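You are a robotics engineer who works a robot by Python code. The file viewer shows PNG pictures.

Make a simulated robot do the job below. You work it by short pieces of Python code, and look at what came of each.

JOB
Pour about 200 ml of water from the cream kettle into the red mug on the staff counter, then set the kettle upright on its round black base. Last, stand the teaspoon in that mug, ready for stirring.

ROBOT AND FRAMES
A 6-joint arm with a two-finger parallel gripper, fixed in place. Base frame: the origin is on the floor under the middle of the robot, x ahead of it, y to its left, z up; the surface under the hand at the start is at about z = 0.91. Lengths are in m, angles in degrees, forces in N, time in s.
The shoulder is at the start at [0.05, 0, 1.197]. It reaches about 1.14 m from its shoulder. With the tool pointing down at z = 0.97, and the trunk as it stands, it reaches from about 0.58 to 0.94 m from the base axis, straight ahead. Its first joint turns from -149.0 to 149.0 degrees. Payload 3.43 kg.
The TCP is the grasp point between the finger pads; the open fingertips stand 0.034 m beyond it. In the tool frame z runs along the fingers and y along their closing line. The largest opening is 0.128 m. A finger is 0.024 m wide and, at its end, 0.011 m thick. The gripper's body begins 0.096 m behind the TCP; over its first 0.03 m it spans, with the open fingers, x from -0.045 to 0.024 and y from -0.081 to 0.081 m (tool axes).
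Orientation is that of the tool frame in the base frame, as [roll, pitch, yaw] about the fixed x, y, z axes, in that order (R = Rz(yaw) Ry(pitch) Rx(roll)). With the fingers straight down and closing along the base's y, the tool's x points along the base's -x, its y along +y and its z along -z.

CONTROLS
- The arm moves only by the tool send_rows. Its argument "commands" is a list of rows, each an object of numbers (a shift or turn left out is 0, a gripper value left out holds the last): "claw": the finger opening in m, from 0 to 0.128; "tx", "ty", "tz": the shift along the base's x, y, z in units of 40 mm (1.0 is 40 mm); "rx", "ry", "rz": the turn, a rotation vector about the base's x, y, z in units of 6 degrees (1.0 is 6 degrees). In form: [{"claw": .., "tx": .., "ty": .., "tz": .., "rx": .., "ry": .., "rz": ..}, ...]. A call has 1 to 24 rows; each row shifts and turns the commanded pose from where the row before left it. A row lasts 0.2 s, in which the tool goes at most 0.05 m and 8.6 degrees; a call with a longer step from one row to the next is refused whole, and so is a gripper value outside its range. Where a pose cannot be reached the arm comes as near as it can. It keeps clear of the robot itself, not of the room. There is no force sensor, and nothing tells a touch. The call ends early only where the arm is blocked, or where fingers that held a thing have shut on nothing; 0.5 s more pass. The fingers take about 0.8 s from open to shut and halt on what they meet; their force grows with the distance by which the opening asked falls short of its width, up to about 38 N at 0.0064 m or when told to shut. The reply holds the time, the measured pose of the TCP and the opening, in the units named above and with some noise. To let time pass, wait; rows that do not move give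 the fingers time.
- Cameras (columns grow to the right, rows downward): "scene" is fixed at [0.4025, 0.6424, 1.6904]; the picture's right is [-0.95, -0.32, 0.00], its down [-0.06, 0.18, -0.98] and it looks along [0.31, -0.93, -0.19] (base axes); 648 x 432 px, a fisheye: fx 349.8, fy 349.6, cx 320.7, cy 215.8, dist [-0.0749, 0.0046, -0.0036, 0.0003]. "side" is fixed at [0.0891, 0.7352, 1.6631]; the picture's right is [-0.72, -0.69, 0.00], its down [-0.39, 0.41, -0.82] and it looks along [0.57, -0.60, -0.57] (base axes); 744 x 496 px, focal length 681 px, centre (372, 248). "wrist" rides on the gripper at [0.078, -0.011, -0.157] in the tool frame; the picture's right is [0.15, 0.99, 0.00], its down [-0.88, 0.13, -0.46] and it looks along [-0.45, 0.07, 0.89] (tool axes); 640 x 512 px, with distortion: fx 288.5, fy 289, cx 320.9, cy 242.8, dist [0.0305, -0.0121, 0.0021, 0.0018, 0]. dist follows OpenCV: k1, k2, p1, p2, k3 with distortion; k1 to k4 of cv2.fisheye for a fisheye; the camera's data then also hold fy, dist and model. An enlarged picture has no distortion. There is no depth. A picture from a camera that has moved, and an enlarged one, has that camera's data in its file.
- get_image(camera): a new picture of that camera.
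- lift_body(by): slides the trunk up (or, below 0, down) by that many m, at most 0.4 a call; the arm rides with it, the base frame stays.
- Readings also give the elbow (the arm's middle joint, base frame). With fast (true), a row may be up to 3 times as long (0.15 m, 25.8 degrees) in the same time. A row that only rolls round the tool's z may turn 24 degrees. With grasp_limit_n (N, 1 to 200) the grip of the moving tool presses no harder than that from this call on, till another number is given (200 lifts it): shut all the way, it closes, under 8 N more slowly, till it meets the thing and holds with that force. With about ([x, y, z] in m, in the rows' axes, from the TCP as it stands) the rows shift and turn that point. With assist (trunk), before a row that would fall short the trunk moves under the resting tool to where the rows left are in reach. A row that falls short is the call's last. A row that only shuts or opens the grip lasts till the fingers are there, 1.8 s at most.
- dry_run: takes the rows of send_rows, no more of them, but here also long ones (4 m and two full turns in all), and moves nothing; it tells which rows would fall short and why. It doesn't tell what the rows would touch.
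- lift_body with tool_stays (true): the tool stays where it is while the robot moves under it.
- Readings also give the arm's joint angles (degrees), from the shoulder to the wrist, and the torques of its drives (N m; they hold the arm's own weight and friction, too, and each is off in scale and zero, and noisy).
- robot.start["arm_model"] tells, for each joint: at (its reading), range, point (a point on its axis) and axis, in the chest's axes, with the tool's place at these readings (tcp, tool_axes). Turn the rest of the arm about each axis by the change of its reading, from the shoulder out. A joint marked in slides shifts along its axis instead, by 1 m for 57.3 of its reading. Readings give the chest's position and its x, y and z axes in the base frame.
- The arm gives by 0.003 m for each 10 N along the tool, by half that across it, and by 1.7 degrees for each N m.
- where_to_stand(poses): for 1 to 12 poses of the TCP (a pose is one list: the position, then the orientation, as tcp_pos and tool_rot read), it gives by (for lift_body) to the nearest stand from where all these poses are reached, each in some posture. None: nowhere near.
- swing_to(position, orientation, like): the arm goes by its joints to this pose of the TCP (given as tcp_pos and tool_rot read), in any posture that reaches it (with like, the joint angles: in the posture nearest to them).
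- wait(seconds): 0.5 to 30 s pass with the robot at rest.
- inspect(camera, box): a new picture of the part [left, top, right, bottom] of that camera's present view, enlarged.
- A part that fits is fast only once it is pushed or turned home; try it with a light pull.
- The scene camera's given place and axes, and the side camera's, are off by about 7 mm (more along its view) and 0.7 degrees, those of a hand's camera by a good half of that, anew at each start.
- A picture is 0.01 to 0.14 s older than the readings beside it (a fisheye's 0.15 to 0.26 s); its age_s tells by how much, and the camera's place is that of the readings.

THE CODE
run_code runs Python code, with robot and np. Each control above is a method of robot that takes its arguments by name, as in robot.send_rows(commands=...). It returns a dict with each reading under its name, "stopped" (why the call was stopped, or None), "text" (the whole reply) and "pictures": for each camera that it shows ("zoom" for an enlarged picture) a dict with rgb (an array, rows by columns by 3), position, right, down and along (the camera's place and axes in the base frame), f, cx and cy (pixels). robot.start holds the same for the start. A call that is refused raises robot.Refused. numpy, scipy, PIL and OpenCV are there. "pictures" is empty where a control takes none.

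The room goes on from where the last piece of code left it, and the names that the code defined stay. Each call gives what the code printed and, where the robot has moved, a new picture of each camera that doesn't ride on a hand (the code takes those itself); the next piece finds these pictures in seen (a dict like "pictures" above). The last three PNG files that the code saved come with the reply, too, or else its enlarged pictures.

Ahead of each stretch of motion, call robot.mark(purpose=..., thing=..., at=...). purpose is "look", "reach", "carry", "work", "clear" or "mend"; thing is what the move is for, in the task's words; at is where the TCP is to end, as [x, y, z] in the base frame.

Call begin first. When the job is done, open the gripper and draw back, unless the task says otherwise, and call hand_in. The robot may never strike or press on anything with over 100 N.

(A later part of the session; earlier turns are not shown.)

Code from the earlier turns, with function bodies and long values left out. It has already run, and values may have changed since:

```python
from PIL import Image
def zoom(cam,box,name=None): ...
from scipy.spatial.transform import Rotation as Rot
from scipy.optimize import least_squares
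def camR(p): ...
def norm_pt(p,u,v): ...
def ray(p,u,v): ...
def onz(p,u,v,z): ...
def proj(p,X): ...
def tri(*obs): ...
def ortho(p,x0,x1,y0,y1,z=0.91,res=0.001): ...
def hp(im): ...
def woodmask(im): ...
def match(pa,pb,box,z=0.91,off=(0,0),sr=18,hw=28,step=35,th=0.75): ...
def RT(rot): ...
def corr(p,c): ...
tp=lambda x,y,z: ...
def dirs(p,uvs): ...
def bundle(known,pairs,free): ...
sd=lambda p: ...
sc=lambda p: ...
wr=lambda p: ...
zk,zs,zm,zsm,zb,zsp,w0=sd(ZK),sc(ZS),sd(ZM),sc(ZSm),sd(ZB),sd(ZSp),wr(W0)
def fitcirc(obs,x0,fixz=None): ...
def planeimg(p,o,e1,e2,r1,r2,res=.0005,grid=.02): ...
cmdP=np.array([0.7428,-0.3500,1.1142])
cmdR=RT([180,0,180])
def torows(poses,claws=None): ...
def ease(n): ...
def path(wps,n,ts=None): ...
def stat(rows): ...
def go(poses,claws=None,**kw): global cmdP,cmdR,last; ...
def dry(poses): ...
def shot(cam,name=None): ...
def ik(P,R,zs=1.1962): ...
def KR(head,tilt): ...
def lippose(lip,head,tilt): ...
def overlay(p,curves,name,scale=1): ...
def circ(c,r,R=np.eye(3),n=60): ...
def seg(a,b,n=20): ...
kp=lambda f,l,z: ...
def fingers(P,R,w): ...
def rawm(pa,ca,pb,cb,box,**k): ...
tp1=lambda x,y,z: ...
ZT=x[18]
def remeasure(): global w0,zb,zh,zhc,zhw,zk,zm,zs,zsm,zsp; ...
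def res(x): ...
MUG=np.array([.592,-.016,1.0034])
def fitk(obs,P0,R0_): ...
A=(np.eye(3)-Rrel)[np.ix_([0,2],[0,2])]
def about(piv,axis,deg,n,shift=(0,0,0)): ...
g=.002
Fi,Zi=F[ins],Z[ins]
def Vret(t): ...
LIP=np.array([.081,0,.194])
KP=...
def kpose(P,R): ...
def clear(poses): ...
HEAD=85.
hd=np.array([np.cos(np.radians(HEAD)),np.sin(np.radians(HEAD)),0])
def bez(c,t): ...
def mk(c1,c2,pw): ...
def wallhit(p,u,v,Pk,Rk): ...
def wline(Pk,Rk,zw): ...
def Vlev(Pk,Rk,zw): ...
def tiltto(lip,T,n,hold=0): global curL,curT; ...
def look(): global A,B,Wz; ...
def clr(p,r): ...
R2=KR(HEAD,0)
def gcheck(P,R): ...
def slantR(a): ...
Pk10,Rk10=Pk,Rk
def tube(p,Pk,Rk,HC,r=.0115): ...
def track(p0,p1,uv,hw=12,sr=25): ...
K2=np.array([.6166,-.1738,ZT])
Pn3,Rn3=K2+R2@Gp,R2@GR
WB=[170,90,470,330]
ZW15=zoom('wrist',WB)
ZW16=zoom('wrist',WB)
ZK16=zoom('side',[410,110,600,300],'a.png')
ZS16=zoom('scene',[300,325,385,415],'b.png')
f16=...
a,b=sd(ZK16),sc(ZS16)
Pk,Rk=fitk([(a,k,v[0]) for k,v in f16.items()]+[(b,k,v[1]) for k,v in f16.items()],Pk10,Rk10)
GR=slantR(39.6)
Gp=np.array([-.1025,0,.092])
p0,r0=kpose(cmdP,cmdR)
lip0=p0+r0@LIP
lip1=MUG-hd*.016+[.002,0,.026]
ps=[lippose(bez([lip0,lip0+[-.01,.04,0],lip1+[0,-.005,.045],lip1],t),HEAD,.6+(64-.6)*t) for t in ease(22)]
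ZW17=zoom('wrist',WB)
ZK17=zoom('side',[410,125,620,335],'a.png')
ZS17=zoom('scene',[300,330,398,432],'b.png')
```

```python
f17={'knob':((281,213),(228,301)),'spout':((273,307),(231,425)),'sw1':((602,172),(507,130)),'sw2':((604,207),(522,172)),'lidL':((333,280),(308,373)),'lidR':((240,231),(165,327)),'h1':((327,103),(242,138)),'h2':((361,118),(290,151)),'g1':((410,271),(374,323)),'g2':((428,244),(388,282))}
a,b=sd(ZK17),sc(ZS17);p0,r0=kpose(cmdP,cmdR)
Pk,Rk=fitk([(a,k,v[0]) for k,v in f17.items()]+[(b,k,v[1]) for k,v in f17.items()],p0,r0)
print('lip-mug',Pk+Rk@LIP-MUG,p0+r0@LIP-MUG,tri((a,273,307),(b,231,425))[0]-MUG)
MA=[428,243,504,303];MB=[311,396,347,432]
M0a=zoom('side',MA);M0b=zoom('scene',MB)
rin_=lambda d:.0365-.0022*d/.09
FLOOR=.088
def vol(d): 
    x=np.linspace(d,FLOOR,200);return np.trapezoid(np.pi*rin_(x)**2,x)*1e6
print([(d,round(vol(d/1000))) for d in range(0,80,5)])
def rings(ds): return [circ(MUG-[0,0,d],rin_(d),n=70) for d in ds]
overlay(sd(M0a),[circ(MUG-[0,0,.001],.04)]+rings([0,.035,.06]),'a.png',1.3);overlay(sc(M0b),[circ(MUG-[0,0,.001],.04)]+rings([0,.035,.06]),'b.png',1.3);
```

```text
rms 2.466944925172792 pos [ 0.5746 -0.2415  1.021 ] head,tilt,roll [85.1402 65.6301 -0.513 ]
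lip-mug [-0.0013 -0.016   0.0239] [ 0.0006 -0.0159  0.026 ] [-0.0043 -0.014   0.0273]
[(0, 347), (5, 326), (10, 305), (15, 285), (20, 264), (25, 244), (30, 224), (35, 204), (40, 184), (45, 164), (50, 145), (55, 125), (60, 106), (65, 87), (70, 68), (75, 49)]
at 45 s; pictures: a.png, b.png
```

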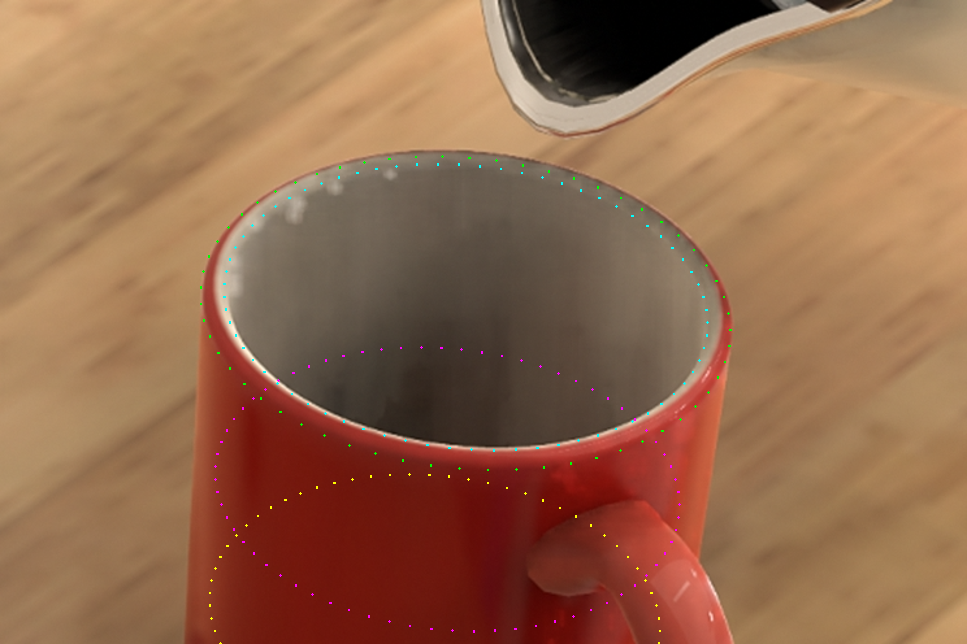

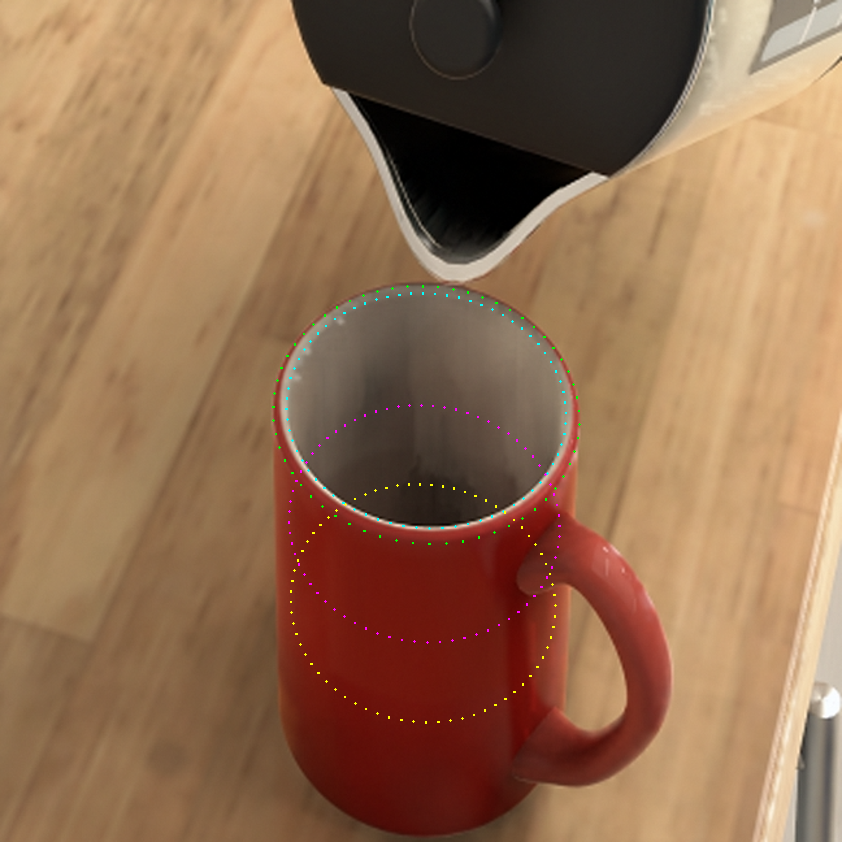

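```python
LP=MUG-hd*.012+[.004,0,.019]
def look(save=True):
    global A,B,Wz
    B=sc(zoom('scene',MB));A=sd(zoom('side',[420,228,520,303]));Wz=zoom('wrist',WB)
    print('slip px',np.array(track(ZW17,Wz,(500,250),hw=20,sr=40))-(500,250))
    Image.fromarray(A['rgb']).save('a.png');Image.fromarray(B['rgb']).save('b.png')
tiltto(LP,71,8)
look()
```

```text
min clear 17 38
t 47.4 stopped None tcp [0.5799, -0.1841, 1.1608] err mm [-1.4417 -0.5553 -1.8947] rot err [ 0.214   0.153  -0.0039] grip 0.0227
  q [5.9, 107.9, 0.0, 3.0, -32.6, -104.9, -100.3] tau [0.32, 22.92, 0.02, 8.68, -1.21, 0.19, 0.08] chest [0.0003, -0.0003, 1.1962]
slip px [0.1644 0.1228]
at 48 s; pictures: scene, side, a.png, b.png
```

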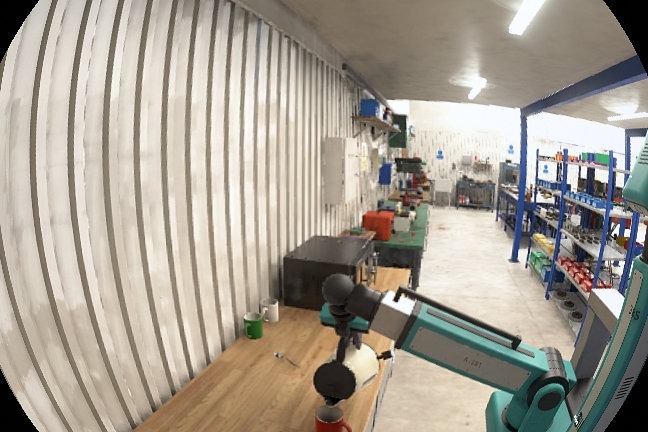

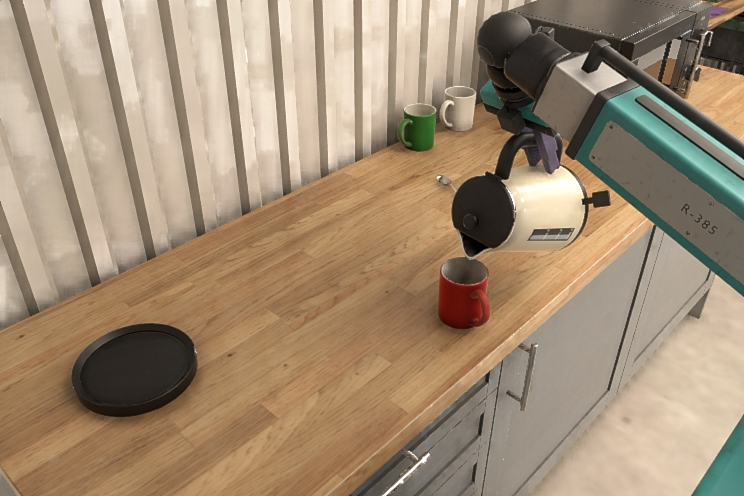

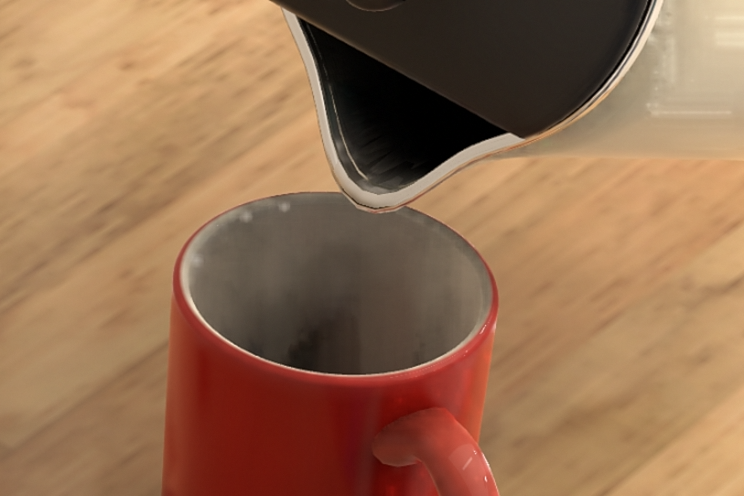

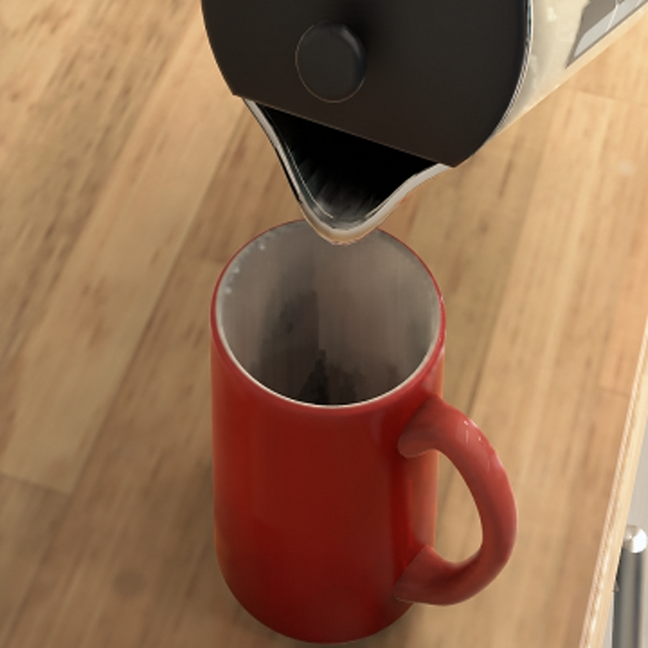

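```python
tiltto(LP,75,5)
look()
```

```text
min clear 17 54
t 49.7 stopped None tcp [0.5811, -0.1715, 1.1715] err mm [-1.1278  1.9164 -1.7478] rot err [-0.0926  0.0898  0.042 ] grip 0.0227
  q [3.2, 108.0, 0.0, 3.0, -37.1, -105.6, -99.4] tau [-0.41, 22.63, 0.31, 7.71, -1.56, 0.36, 0.08] chest [0.0002, -0.0004, 1.1963]
slip px [-0.5676  0.7786]
at 50 s; pictures: scene, side, a.png, b.png
```

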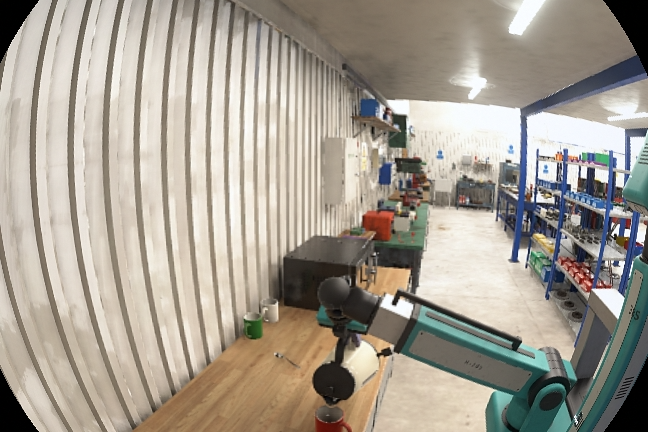

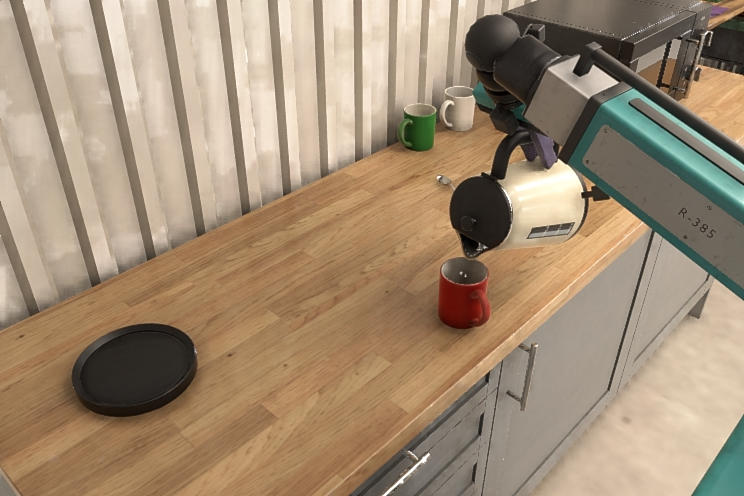

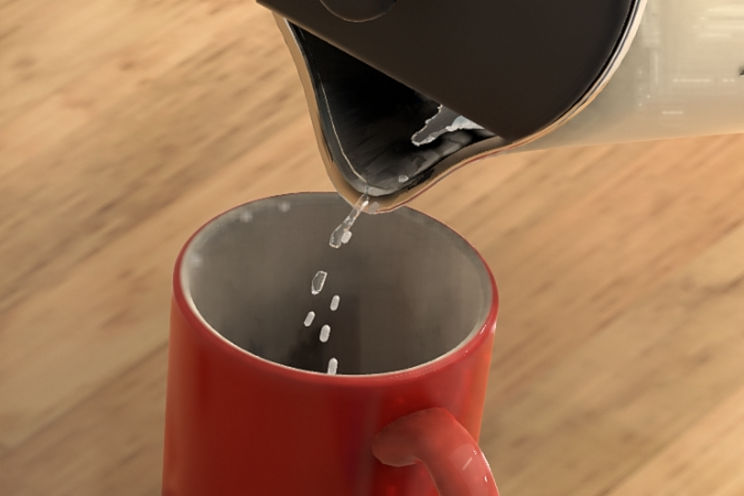

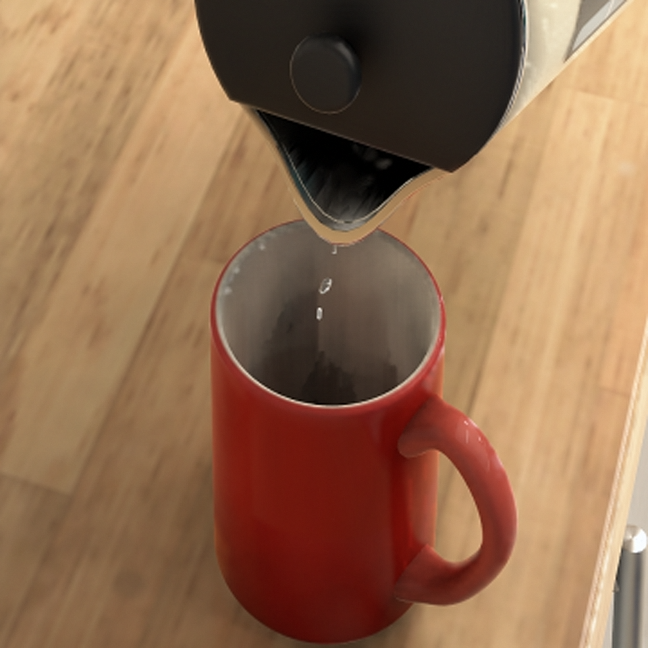

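```python
tiltto(LP,79,10,hold=4)
look()
def Vneck(t):
    t=np.radians(t);return ((Zi<.17)&((Zi-.168)*np.cos(t)-(Fi-.061)*np.sin(t)<0)).sum()*g**3*1e6
print([(t,round(Vneck(t))) for t in range(70,92,2)])
```

```text
min clear 17 66
t 56.8 stopped None tcp [0.5823, -0.1615, 1.1824] err mm [-0.876   1.0795 -0.6661] rot err [ 0.0929 -0.0858  0.0634] grip 0.0227
  q [0.7, 108.0, 0.0, 3.0, -41.2, -106.5, -98.4] tau [-0.91, 22.89, -0.18, 7.87, -1.52, 0.26, 0.07] chest [0.0001, -0.0004, 1.1963]
slip px [-2.8149  8.0477]
[(70, 584), (72, 520), (74, 458), (76, 398), (78, 346), (80, 293), (82, 243), (84, 196), (86, 151), (88, 112), (90, 76)]
at 57 s; pictures: scene, side, a.png, b.png
```

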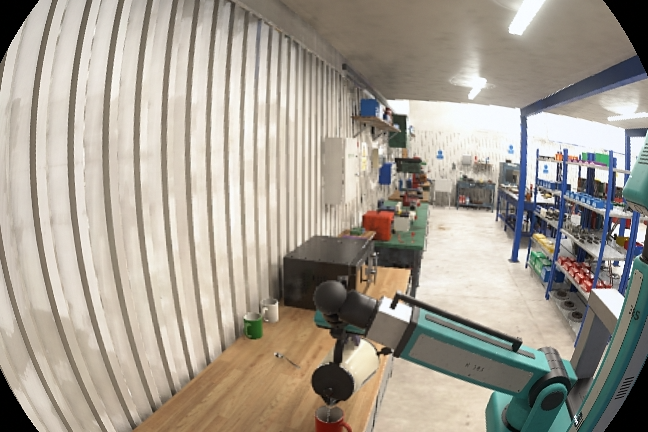

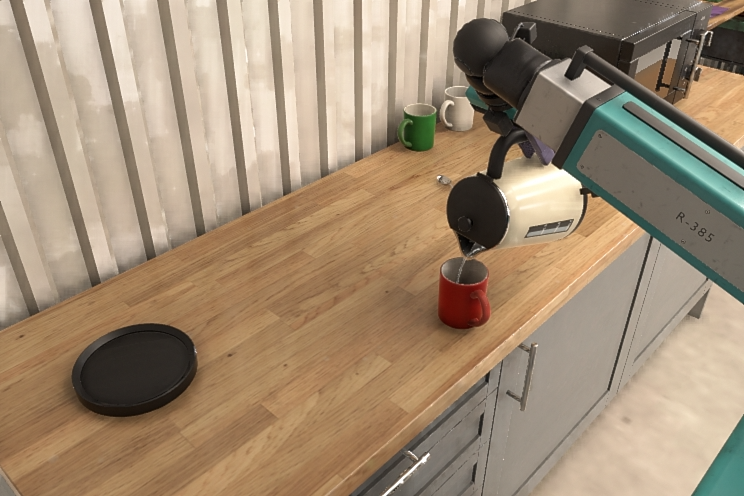

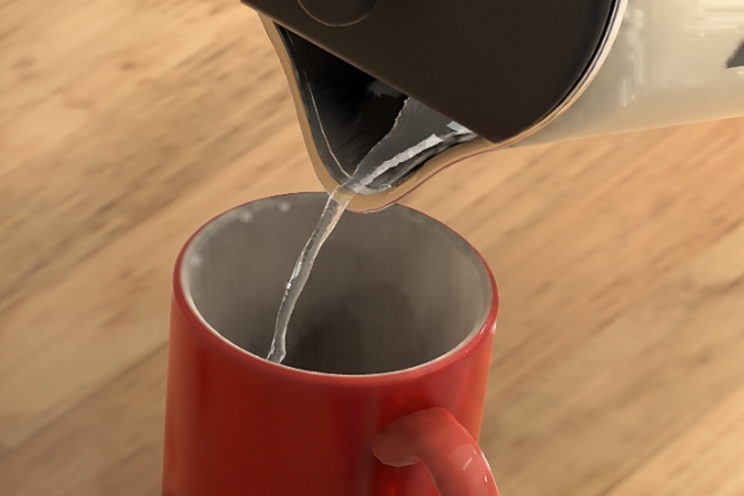

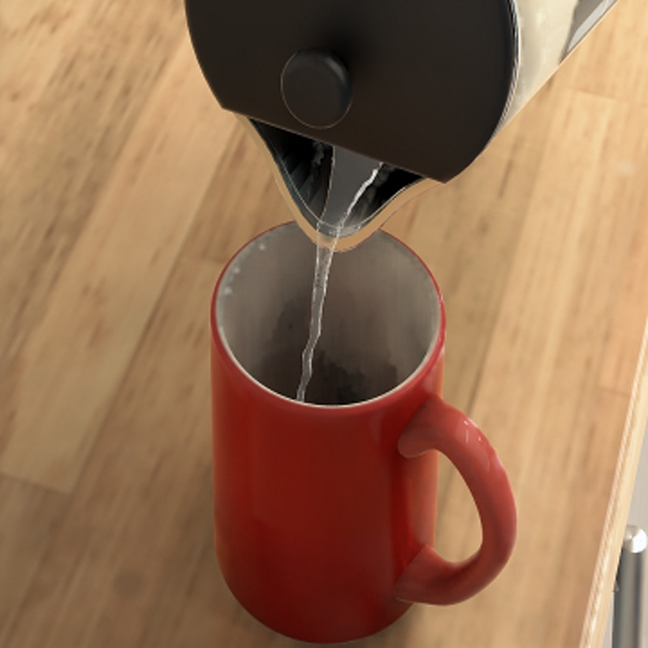

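```python
look();Image.fromarray(np.hstack([ZW17['rgb'],Wz['rgb']])).save('c.png')
```

```text
slip px [-4.4362 13.1768]
at 61 s; pictures: a.png, b.png, c.png
```

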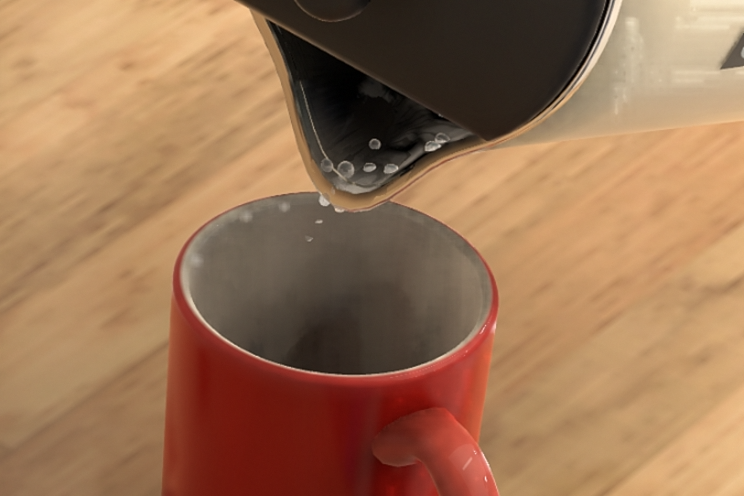

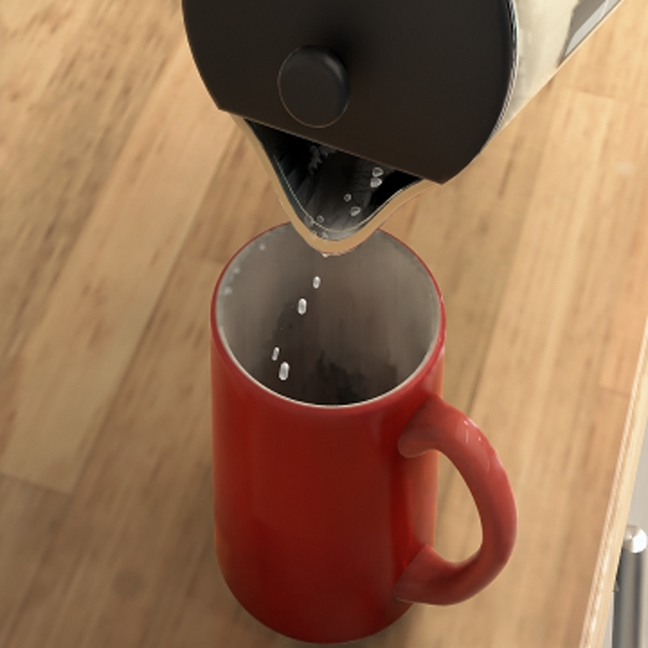

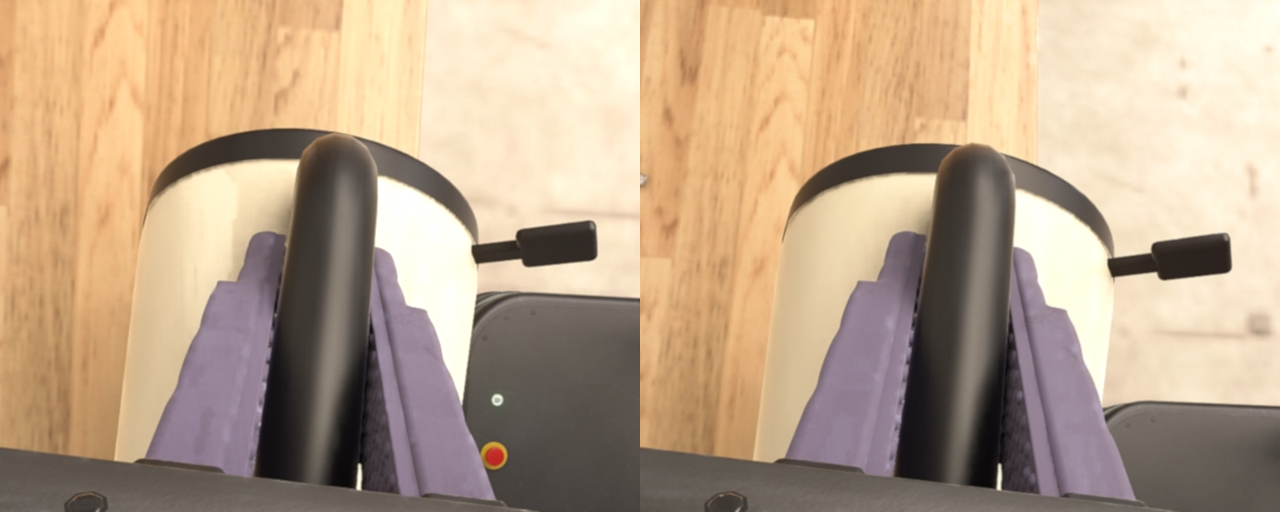

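```python
PV=np.array([-.124,0,.125]);Gp0,GR0=Gp.copy(),GR.copy()
def setslip(d):
    global Gp,GR
    Q=Rot.from_euler('y',d,degrees=True).as_matrix();Gp=PV+Q@(Gp0-PV);GR=Q@GR0
def tool_for(lip,Ttool,d):
    setslip(d);return lippose(lip,HEAD,Ttool-d)
prevW=Wz;prevuv=np.array([495.6,263.2]);Ttool=79.
def slip():
    global prevW,prevuv
    W=zoom('wrist',WB);uv=np.array(track(prevW,W,prevuv,hw=20,sr=40));prevW,prevuv=W,uv
    return (uv[1]-250)/5.4
LP=MUG-hd*.014+[.004,0,.021]
d=slip();frac=.5;print('slip',d)
for i in range(2):
    step=4.;Ttool+=step
    go(path([tool_for(LP,Ttool,d+frac*step)],6))
    d2=slip();frac=float(np.clip((d2-d)/step,.3,.75));d=d2
    print('tool',Ttool,'slip',d,'eff',Ttool-d)
    if Ttool-d>80: break
B=sc(zoom('scene',MB,'b.png'));A=sd(zoom('side',[420,228,520,303],'a.png'));Image.fromarray(prevW['rgb']).save('c.png')
```

```text
slip 2.6066188412132063
t 65.3 stopped None tcp [0.5809, -0.1688, 1.1861] err mm [-1.768  -0.415   0.1355] rot err [ 0.2924 -0.099  -0.0315] grip 0.0227
  q [0.1, 107.2, 0.0, 3.0, -45.0, -105.8, -98.4] tau [-0.66, 23.15, -0.22, 8.25, -1.65, 0.15, 0.1] chest [-0.0, -0.0004, 1.1963]
tool 83.0 slip 3.0399258498240376 eff 79.96007415017596
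t 67.1 stopped None tcp [0.5824, -0.1548, 1.1952] err mm [-1.3882  0.7813 -0.6722] rot err [ 0.1872 -0.1529 -0.053 ] grip 0.0227
  q [-2.6, 106.8, 0.0, 3.0, -49.4, -106.7, -97.5] tau [-0.29, 22.12, 0.1, 8.11, -1.75, 0.2, 0.06] chest [0.0001, -0.0004, 1.1963]
tool 87.0 slip 4.529084817954785 eff 82.47091518204522
at 68 s; pictures: scene, side, b.png, a.png, c.png
```

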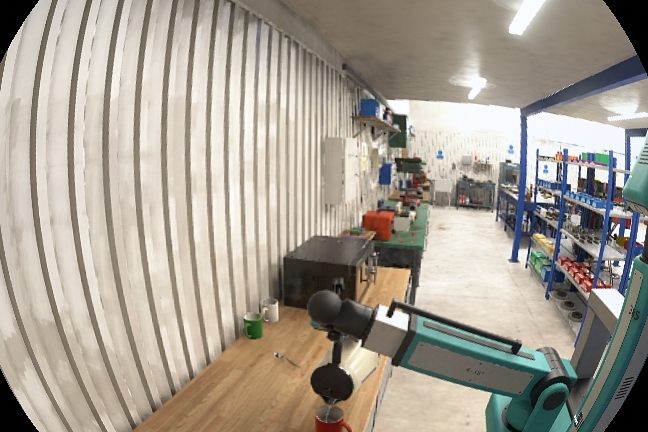

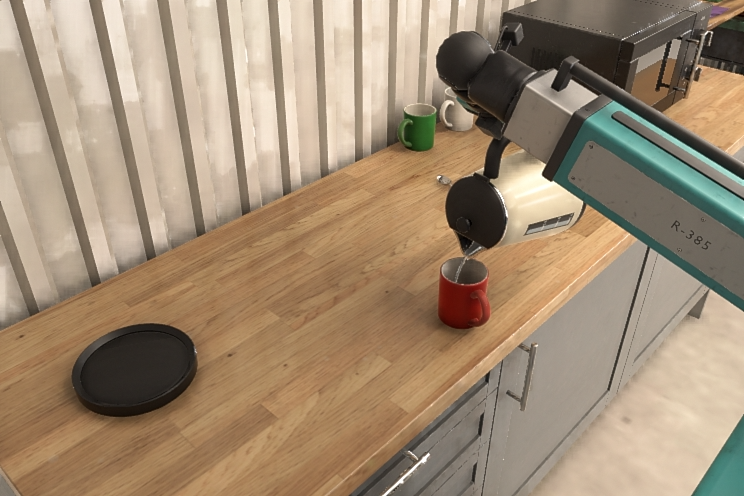

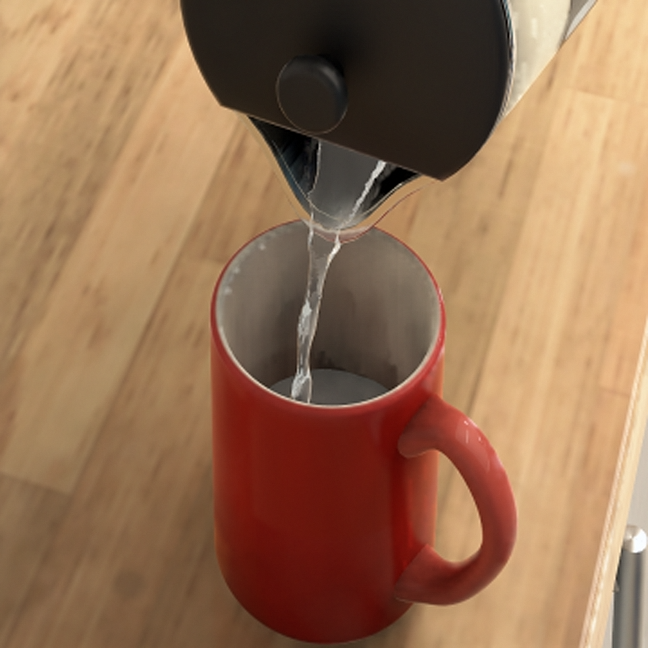

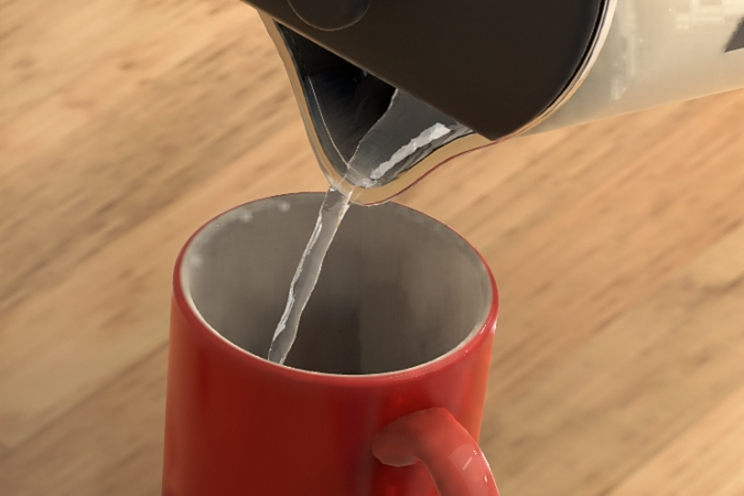

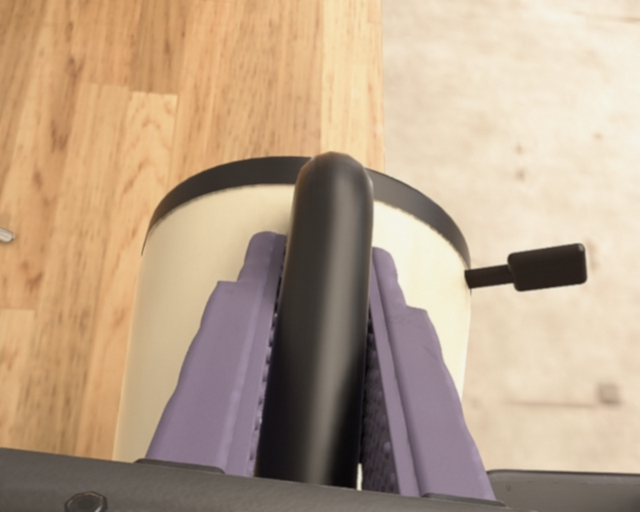

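```python
B=sc(zoom('scene',MB,'b.png'));A=sd(zoom('side',[420,228,520,303],'a.png'));d=slip();print('slip',d,'eff',Ttool-d)
DS=np.arange(.02,.072,.002)
VB=np.array([proj(B,r_)[:,1].min() for r_ in rings(DS)]);VA=np.array([proj(A,r_)[:,1].min() for r_ in rings(DS)])
print([(round(x*1000),round(vol(x)),round(b_),round(a_)) for x,b_,a_ in zip(DS,VB,VA)])
```

```text
slip 6.961430331347163 eff 80.03856966865284
[(20, 264, 275, 265), (22, 256, 280, 272), (24, 248, 285, 278), (26, 240, 290, 284), (28, 232, 295, 291), (30, 224, 300, 297), (32, 216, 304, 303), (34, 208, 309, 310), (36, 200, 314, 316), (38, 192, 319, 322), (40, 184, 324, 329), (42, 176, 329, 335), (44, 168, 334, 341), (46, 160, 339, 348), (48, 153, 343, 354), (50, 145, 348, 360), (52, 137, 353, 366), (54, 129, 358, 373), (56, 121, 363, 379), (58, 114, 368, 385), (60, 106, 373, 391), (62, 98, 377, 397), (64, 90, 382, 404), (66, 83, 387, 410), (68, 75, 392, 416), (70, 68, 397, 422)]
at 72 s; pictures: b.png, a.png
```

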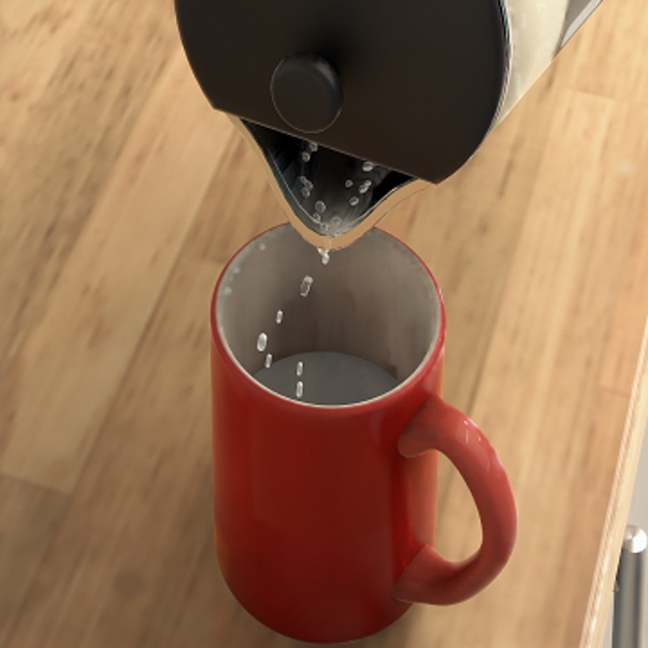

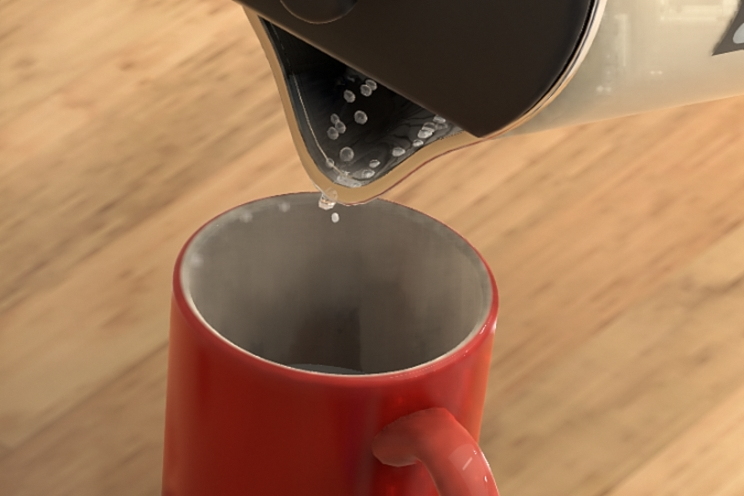

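```python
def level(B):
    im=B['rgb'].astype(float)[:,335:352].mean(1);c=(im[:,2]-im[:,0])/(im.sum(1)/3)
    sc_=[c[v:v+7].mean()-c[v-7:v].mean() for v in range(285,385)];v=285+int(np.argmax(sc_))-1.5
    return v,vol(np.interp(v,VB,DS))
print(level(B))
d=slip();print('slip',d);Ttool=85.0+d+1.3
go(path([tool_for(LP,Ttool,d+2.4)],9))
for i in range(3):
    B=sc(zoom('scene',MB));d=slip();v,ml=level(B);print('eff',Ttool-d,'slip',d,v,ml)
    if ml>198:
        Ttool-=8;go(path([tool_for(LP,Ttool,d+.5)],4));break
B=sc(zoom('scene',MB,'b.png'));A=sd(zoom('side',[420,228,520,303],'a.png'));print(level(B))
```

```text
(351.5, np.float64(139.5894766203245))
slip 7.116484292403412
t 75.0 stopped None tcp [0.5832, -0.1534, 1.2022] err mm [-0.7188  0.6886  0.7881] rot err [ 0.2157 -0.0189 -0.    ] grip 0.0227
  q [-4.5, 105.3, 0.0, 3.0, -55.8, -106.6, -97.0] tau [-1.21, 21.15, -0.75, 7.0, -1.96, 0.31, -0.02] chest [0.0001, -0.0003, 1.1963]
eff 85.16759989791446 slip 8.24888439448895 341.5 155.70663021452347
eff 84.98369245720613 slip 8.43279183519728 332.5 170.26834606409693
eff 84.82599279497991 slip 8.590491497423496 328.5 176.7575515016695
(324.5, np.float64(183.256789554714))
at 76 s; pictures: scene, side, b.png, a.png
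```

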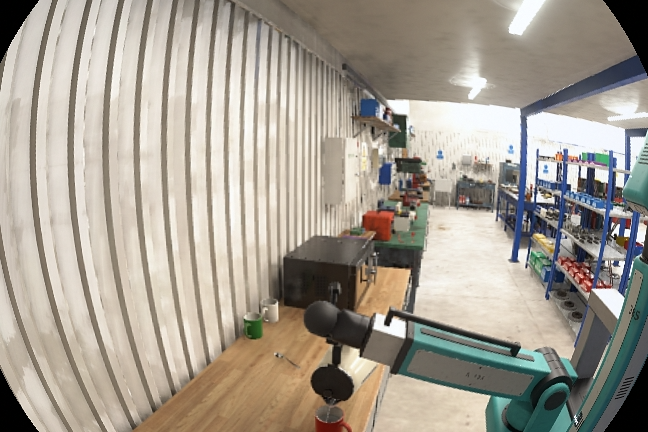

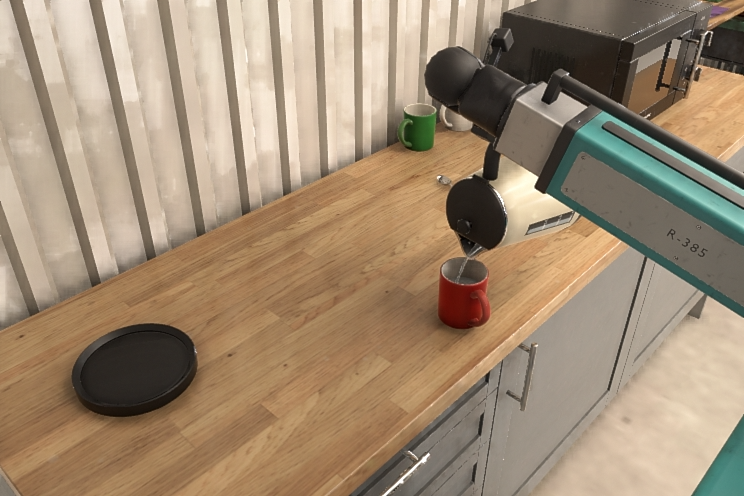

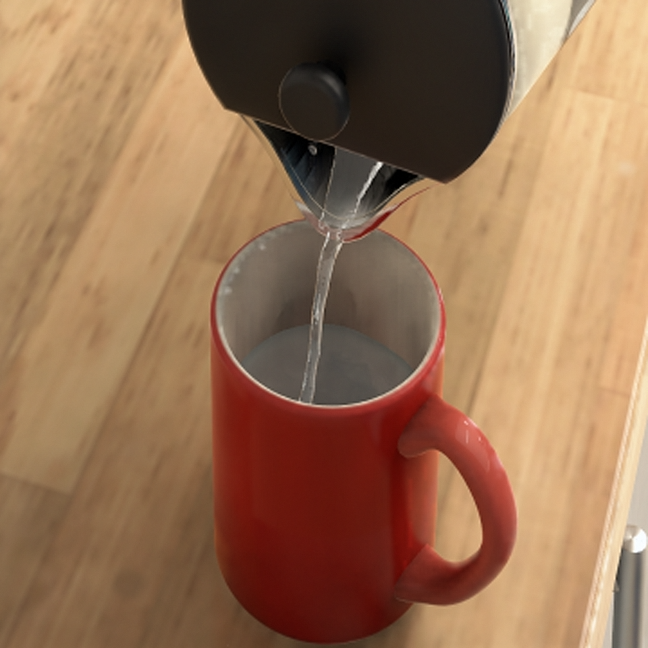

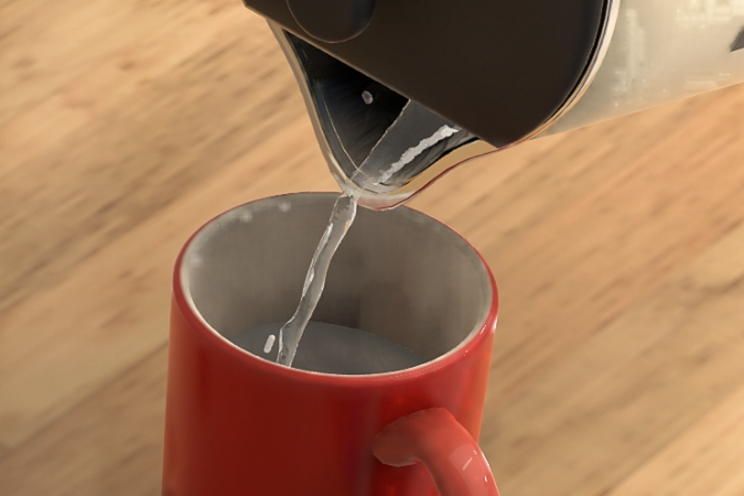

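```python
B=sc(zoom('scene',MB,'b.png'));A=sd(zoom('side',[420,228,520,303],'a.png'));d=slip();print('slip',d,'eff',Ttool-d,level(B))
```

```text
slip 10.258911734636595 eff 83.15757255776681 (311.5, np.float64(204.4512230090409))
at 80 s; pictures: b.png, a.png
```

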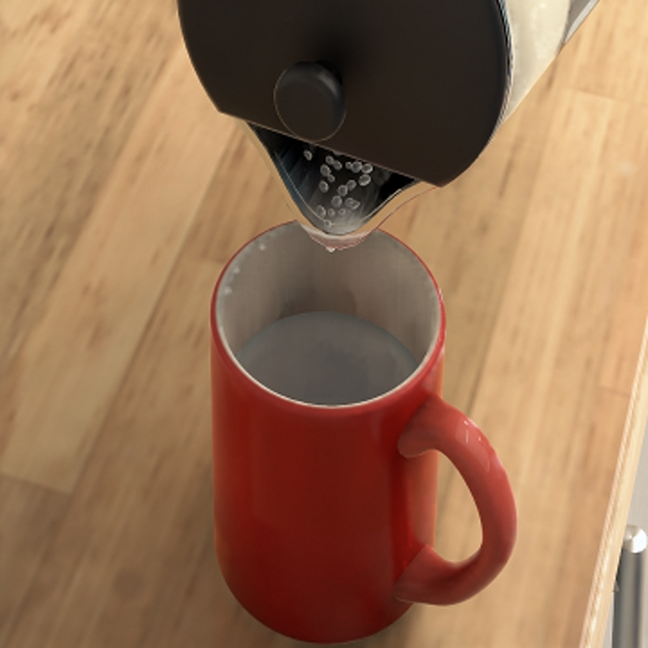

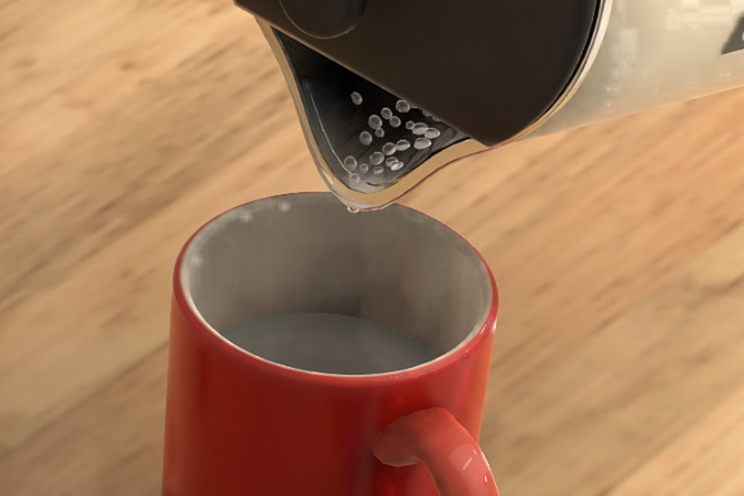

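```python
pts=[(A,224,331),(A,270,316),(A,315,313),(A,380,324),(A,433,351),(B,235,352),(B,280,319),(B,325,311),(B,380,326),(B,420,362)]
so=least_squares(lambda x:[np.linalg.norm(onz(p,u,v,x[0])[:2]-MUG[:2])-x[1] for p,u,v in pts],[.97,.035]);print(so.x,so.x[0]-ZT,so.fun*1000)
BASE=np.array([.873,.4355,ZT])
setslip(d);p0,r0=kpose(cmdP,cmdR);pv0=p0+r0@PV;pvt=cmdR.T@(pv0-cmdP)
Kmid=np.array([.825,.0,ZT+.055]);pv1=Kmid+KR(80,0)@PV;print(pv0,pv1)
def mk2(c1,c2,pw):
    ps=[];cl=[]
    for t in ease(24):
        T=Ttool*(1-t);H=HEAD+(80-HEAD)*t
        setslip(0);lp0=pv0+KR(HEAD,Ttool)@(LIP-PV);lp1=Kmid+KR(80,0)@LIP
        lp=bez([lp0,lp0+c1,lp1+c2,lp1],t**pw);pv=lp-KR(H,T)@(LIP-PV);R=KR(H,T)@GR0
        ps.append((pv-R@pvt,R));cl.append(np.min([clr(pv-KR(H,k)@PV,KR(H,k)) for k in (T-11.5,T-(10 if T>62 else -3))],0))
    return ps,np.array(cl)
for c1,c2,pw in(([0,-.01,.05],[-.03,-.14,0],1),([0,0,.06],[-.03,-.16,.0],1.0),([-.02,.0,.05],[-.02,-.16,.01],1.0)):
    ps,cl=mk2(np.array(c1),np.array(c2),pw);print(cl.T,stat(torows(ps)),min(ik(*p)[4] for p in ps),min(ik(*p)[2] for p in ps))
```

```text
[0.9676 0.0368] 0.059281618916407486 [-0.3187 -0.0415  0.0597  0.1907  0.0408  0.2038 -0.0278  0.0646 -0.1944  0.0228]
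[ 0.5869 -0.12    1.2209] [ 0.8035 -0.1221  1.0883]
[[21 24 28 34 43 53 64 71 78 79 86 87 86 86 86 87 90 81 72 67 66 67 67 67]
 [94 92 91 88 86 83 80 78 77 73 67 61 57 54 51 49 48 47 46 45 45 45 45 45]] (np.float64(0.025970418453873646), np.float64(6.1053673308354695)) -106.4 3.0
[[21 24 29 36 45 56 66 74 81 83 90 91 91 91 90 91 92 85 74 68 67 67 67 67]
 [94 93 92 90 88 86 84 83 81 77 71 65 60 56 53 51 49 47 46 46 45 45 45 45]] (np.float64(0.02641148241324166), np.float64(6.1053673308354695)) -106.6 3.0
[[21 24 28 35 43 53 63 71 78 79 87 89 90 91 91 92 94 87 76 70 68 68 67 67]
 [94 92 91 88 86 83 81 80 79 75 70 65 61 58 56 53 52 50 49 47 46 45 45 45]] (np.float64(0.02668712126079628), np.float64(6.1053673308354695)) -106.7 3.0
at 80 s; pictures: none, as the robot has not moved
```

```python
ps,cl=mk2(np.array([0,0,.06]),np.array([-.03,-.16,0]),1.0)
setslip(0)
robot.mark(purpose='carry',thing='cream kettle',at=[float(v) for v in BASE+[0,0,.01]+KR(70,0)@Gp])
go(ps)
ZW18=zoom('wrist',WB);Image.fromarray(np.hstack([ZW16['rgb'],ZW18['rgb']])).save('c.png')
ZK18=zoom('side',[270,110,460,300],'a.png');ZS18=zoom('scene',[200,335,303,432],'b.png')
```

```text
t 85.1 stopped None tcp [0.8075, -0.101, 1.0526] err mm [ 0.2989 -0.0572 -2.6703] rot err [-0.8731  0.2319  0.1631] grip 0.0228
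  q [19.1, 93.7, 0.0, 14.5, 38.7, -98.6, -94.9] tau [-0.89, 31.07, 0.06, -0.6, 2.19, -0.45, -0.03] chest [0.0003, -0.0003, 1.1963]
at 85 s; pictures: scene, side, c.png, a.png, b.png
```

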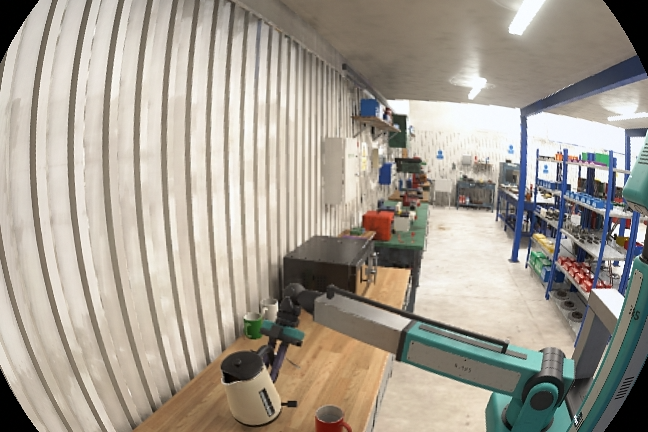

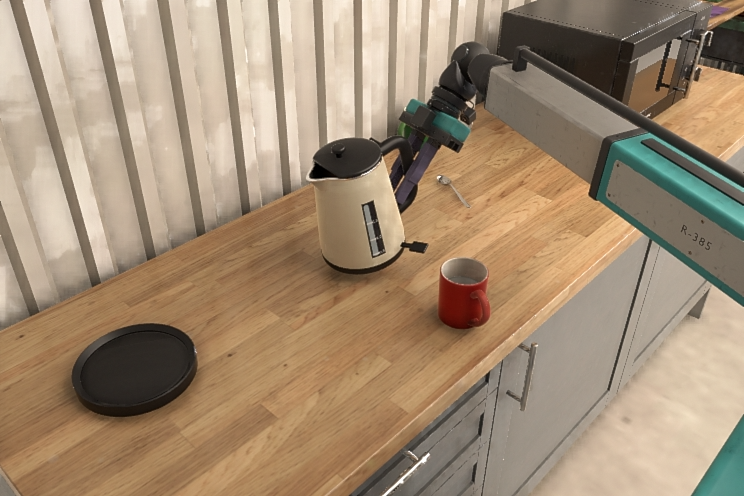

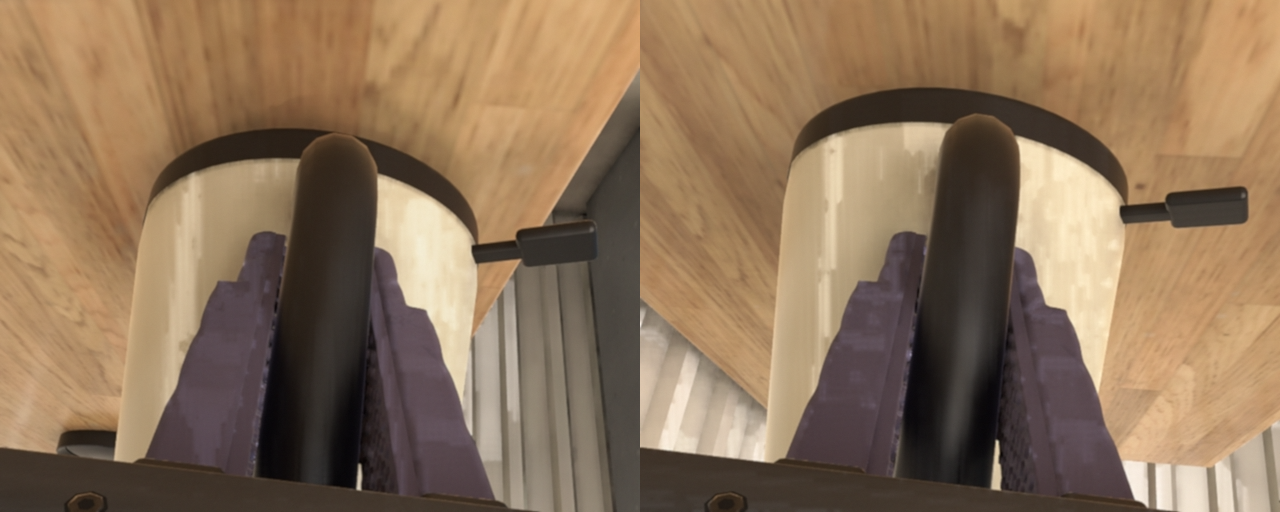

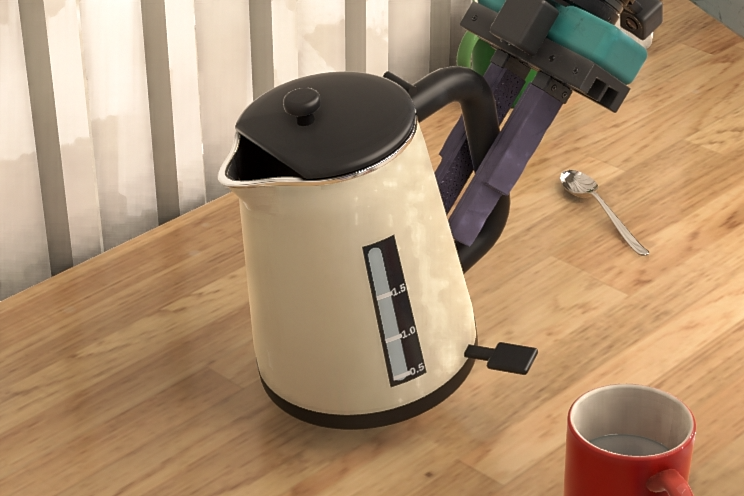

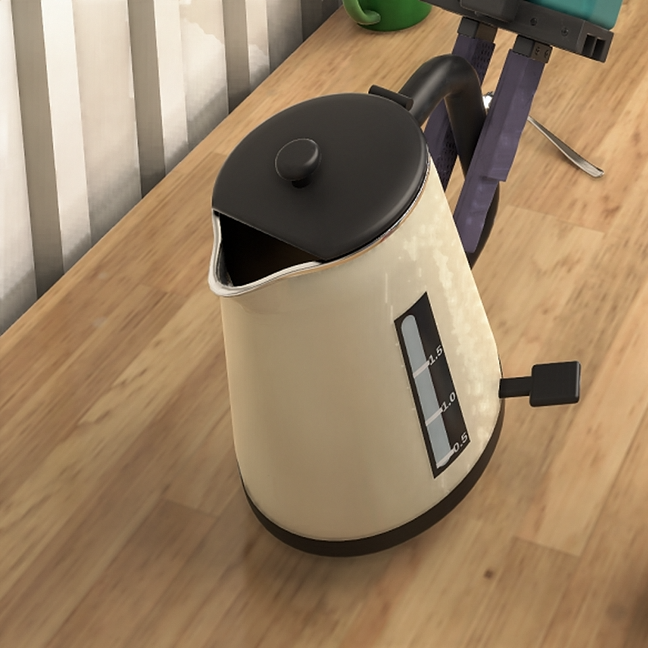

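```python
f18={'knob':((300,100),(297,157)),'spout':((219,180),(211,292)),'sw1':((538,348),(581,363)),'sw2':((526,372),(579,400)),'lidL':((307,178),(323,262)),'lidR':((235,126),(212,207)),'h1':((387,75),(372,90)),'h2':((411,92),(410,105)),'g1':((361,247),(394,320)),'g2':((394,235),(427,289)),'m15':((385,296),(421,371)),'m10':((394,338),(434,417))}
a,b=sd(ZK18),sc(ZS18);p0,r0=kpose(cmdP,cmdR)
Pk,Rk=fitk([(a,k,v[0]) for k,v in f18.items()]+[(b,k,v[1]) for k,v in f18.items()],p0,r0)
print(Rk.T@(cmdP-Pk),Rk.T@cmdR,'lowest',(Pk+KP@Rk.T)[:,2].min()-ZT)
ZW19=zoom('wrist',WB);print(np.array(track(ZW18,ZW19,(510,212),hw=20,sr=40))-(510,212))
for h in(.006,.008,.01,.012): print('floor',h,fitcirc([(zb,139,290),(zb,165,222),(zb,235,156),(zb,330,108),(zb,430,94),(zb,520,106),(zb,590,152)],[.9,.4,.91,.08],ZT+h))
for h in(.016,.018,.02): print('top',h,fitcirc([(zb,98,285),(zb,150,177),(zb,280,89),(zb,440,57),(zb,580,94),(zb,636,190),(zb,570,314),(zb,450,385),(zb,290,420),(zb,160,390)],[.9,.4,.91,.09],ZT+h))
```

```text
rms 1.5855831554579272 pos [ 0.8216 -0.0166  0.9435] head,tilt,roll [79.9009 10.3654  0.2193]
[-0.1043 -0.0002  0.0945] [[-0.6432 -0.0017  0.7657]
 [-0.0043  1.     -0.0014]
 [-0.7656 -0.0041 -0.6433]] lowest 0.021037954693655547
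[-0.0361  0.0005]
floor 0.006 (array([0.8764, 0.4323, 0.91  , 0.0808]), np.float64(0.0011028235917754786))
floor 0.008 (array([0.8743, 0.4331, 0.91  , 0.0806]), np.float64(0.0010998815233423803))
floor 0.01 (array([0.8722, 0.4339, 0.91  , 0.0804]), np.float64(0.0010969394293109391))
floor 0.012 (array([0.8701, 0.4347, 0.91  , 0.0802]), np.float64(0.0010939973070220044))
top 0.016 (array([0.8758, 0.4331, 0.91  , 0.0913]), np.float64(0.0015112879421916858))
top 0.018 (array([0.8737, 0.4339, 0.91  , 0.0911]), np.float64(0.0015072017865146586))
top 0.02 (array([0.8716, 0.4347, 0.91  , 0.0908]), np.float64(0.0015031156312885485))
at 85 s; pictures: 169_zoom.png
```

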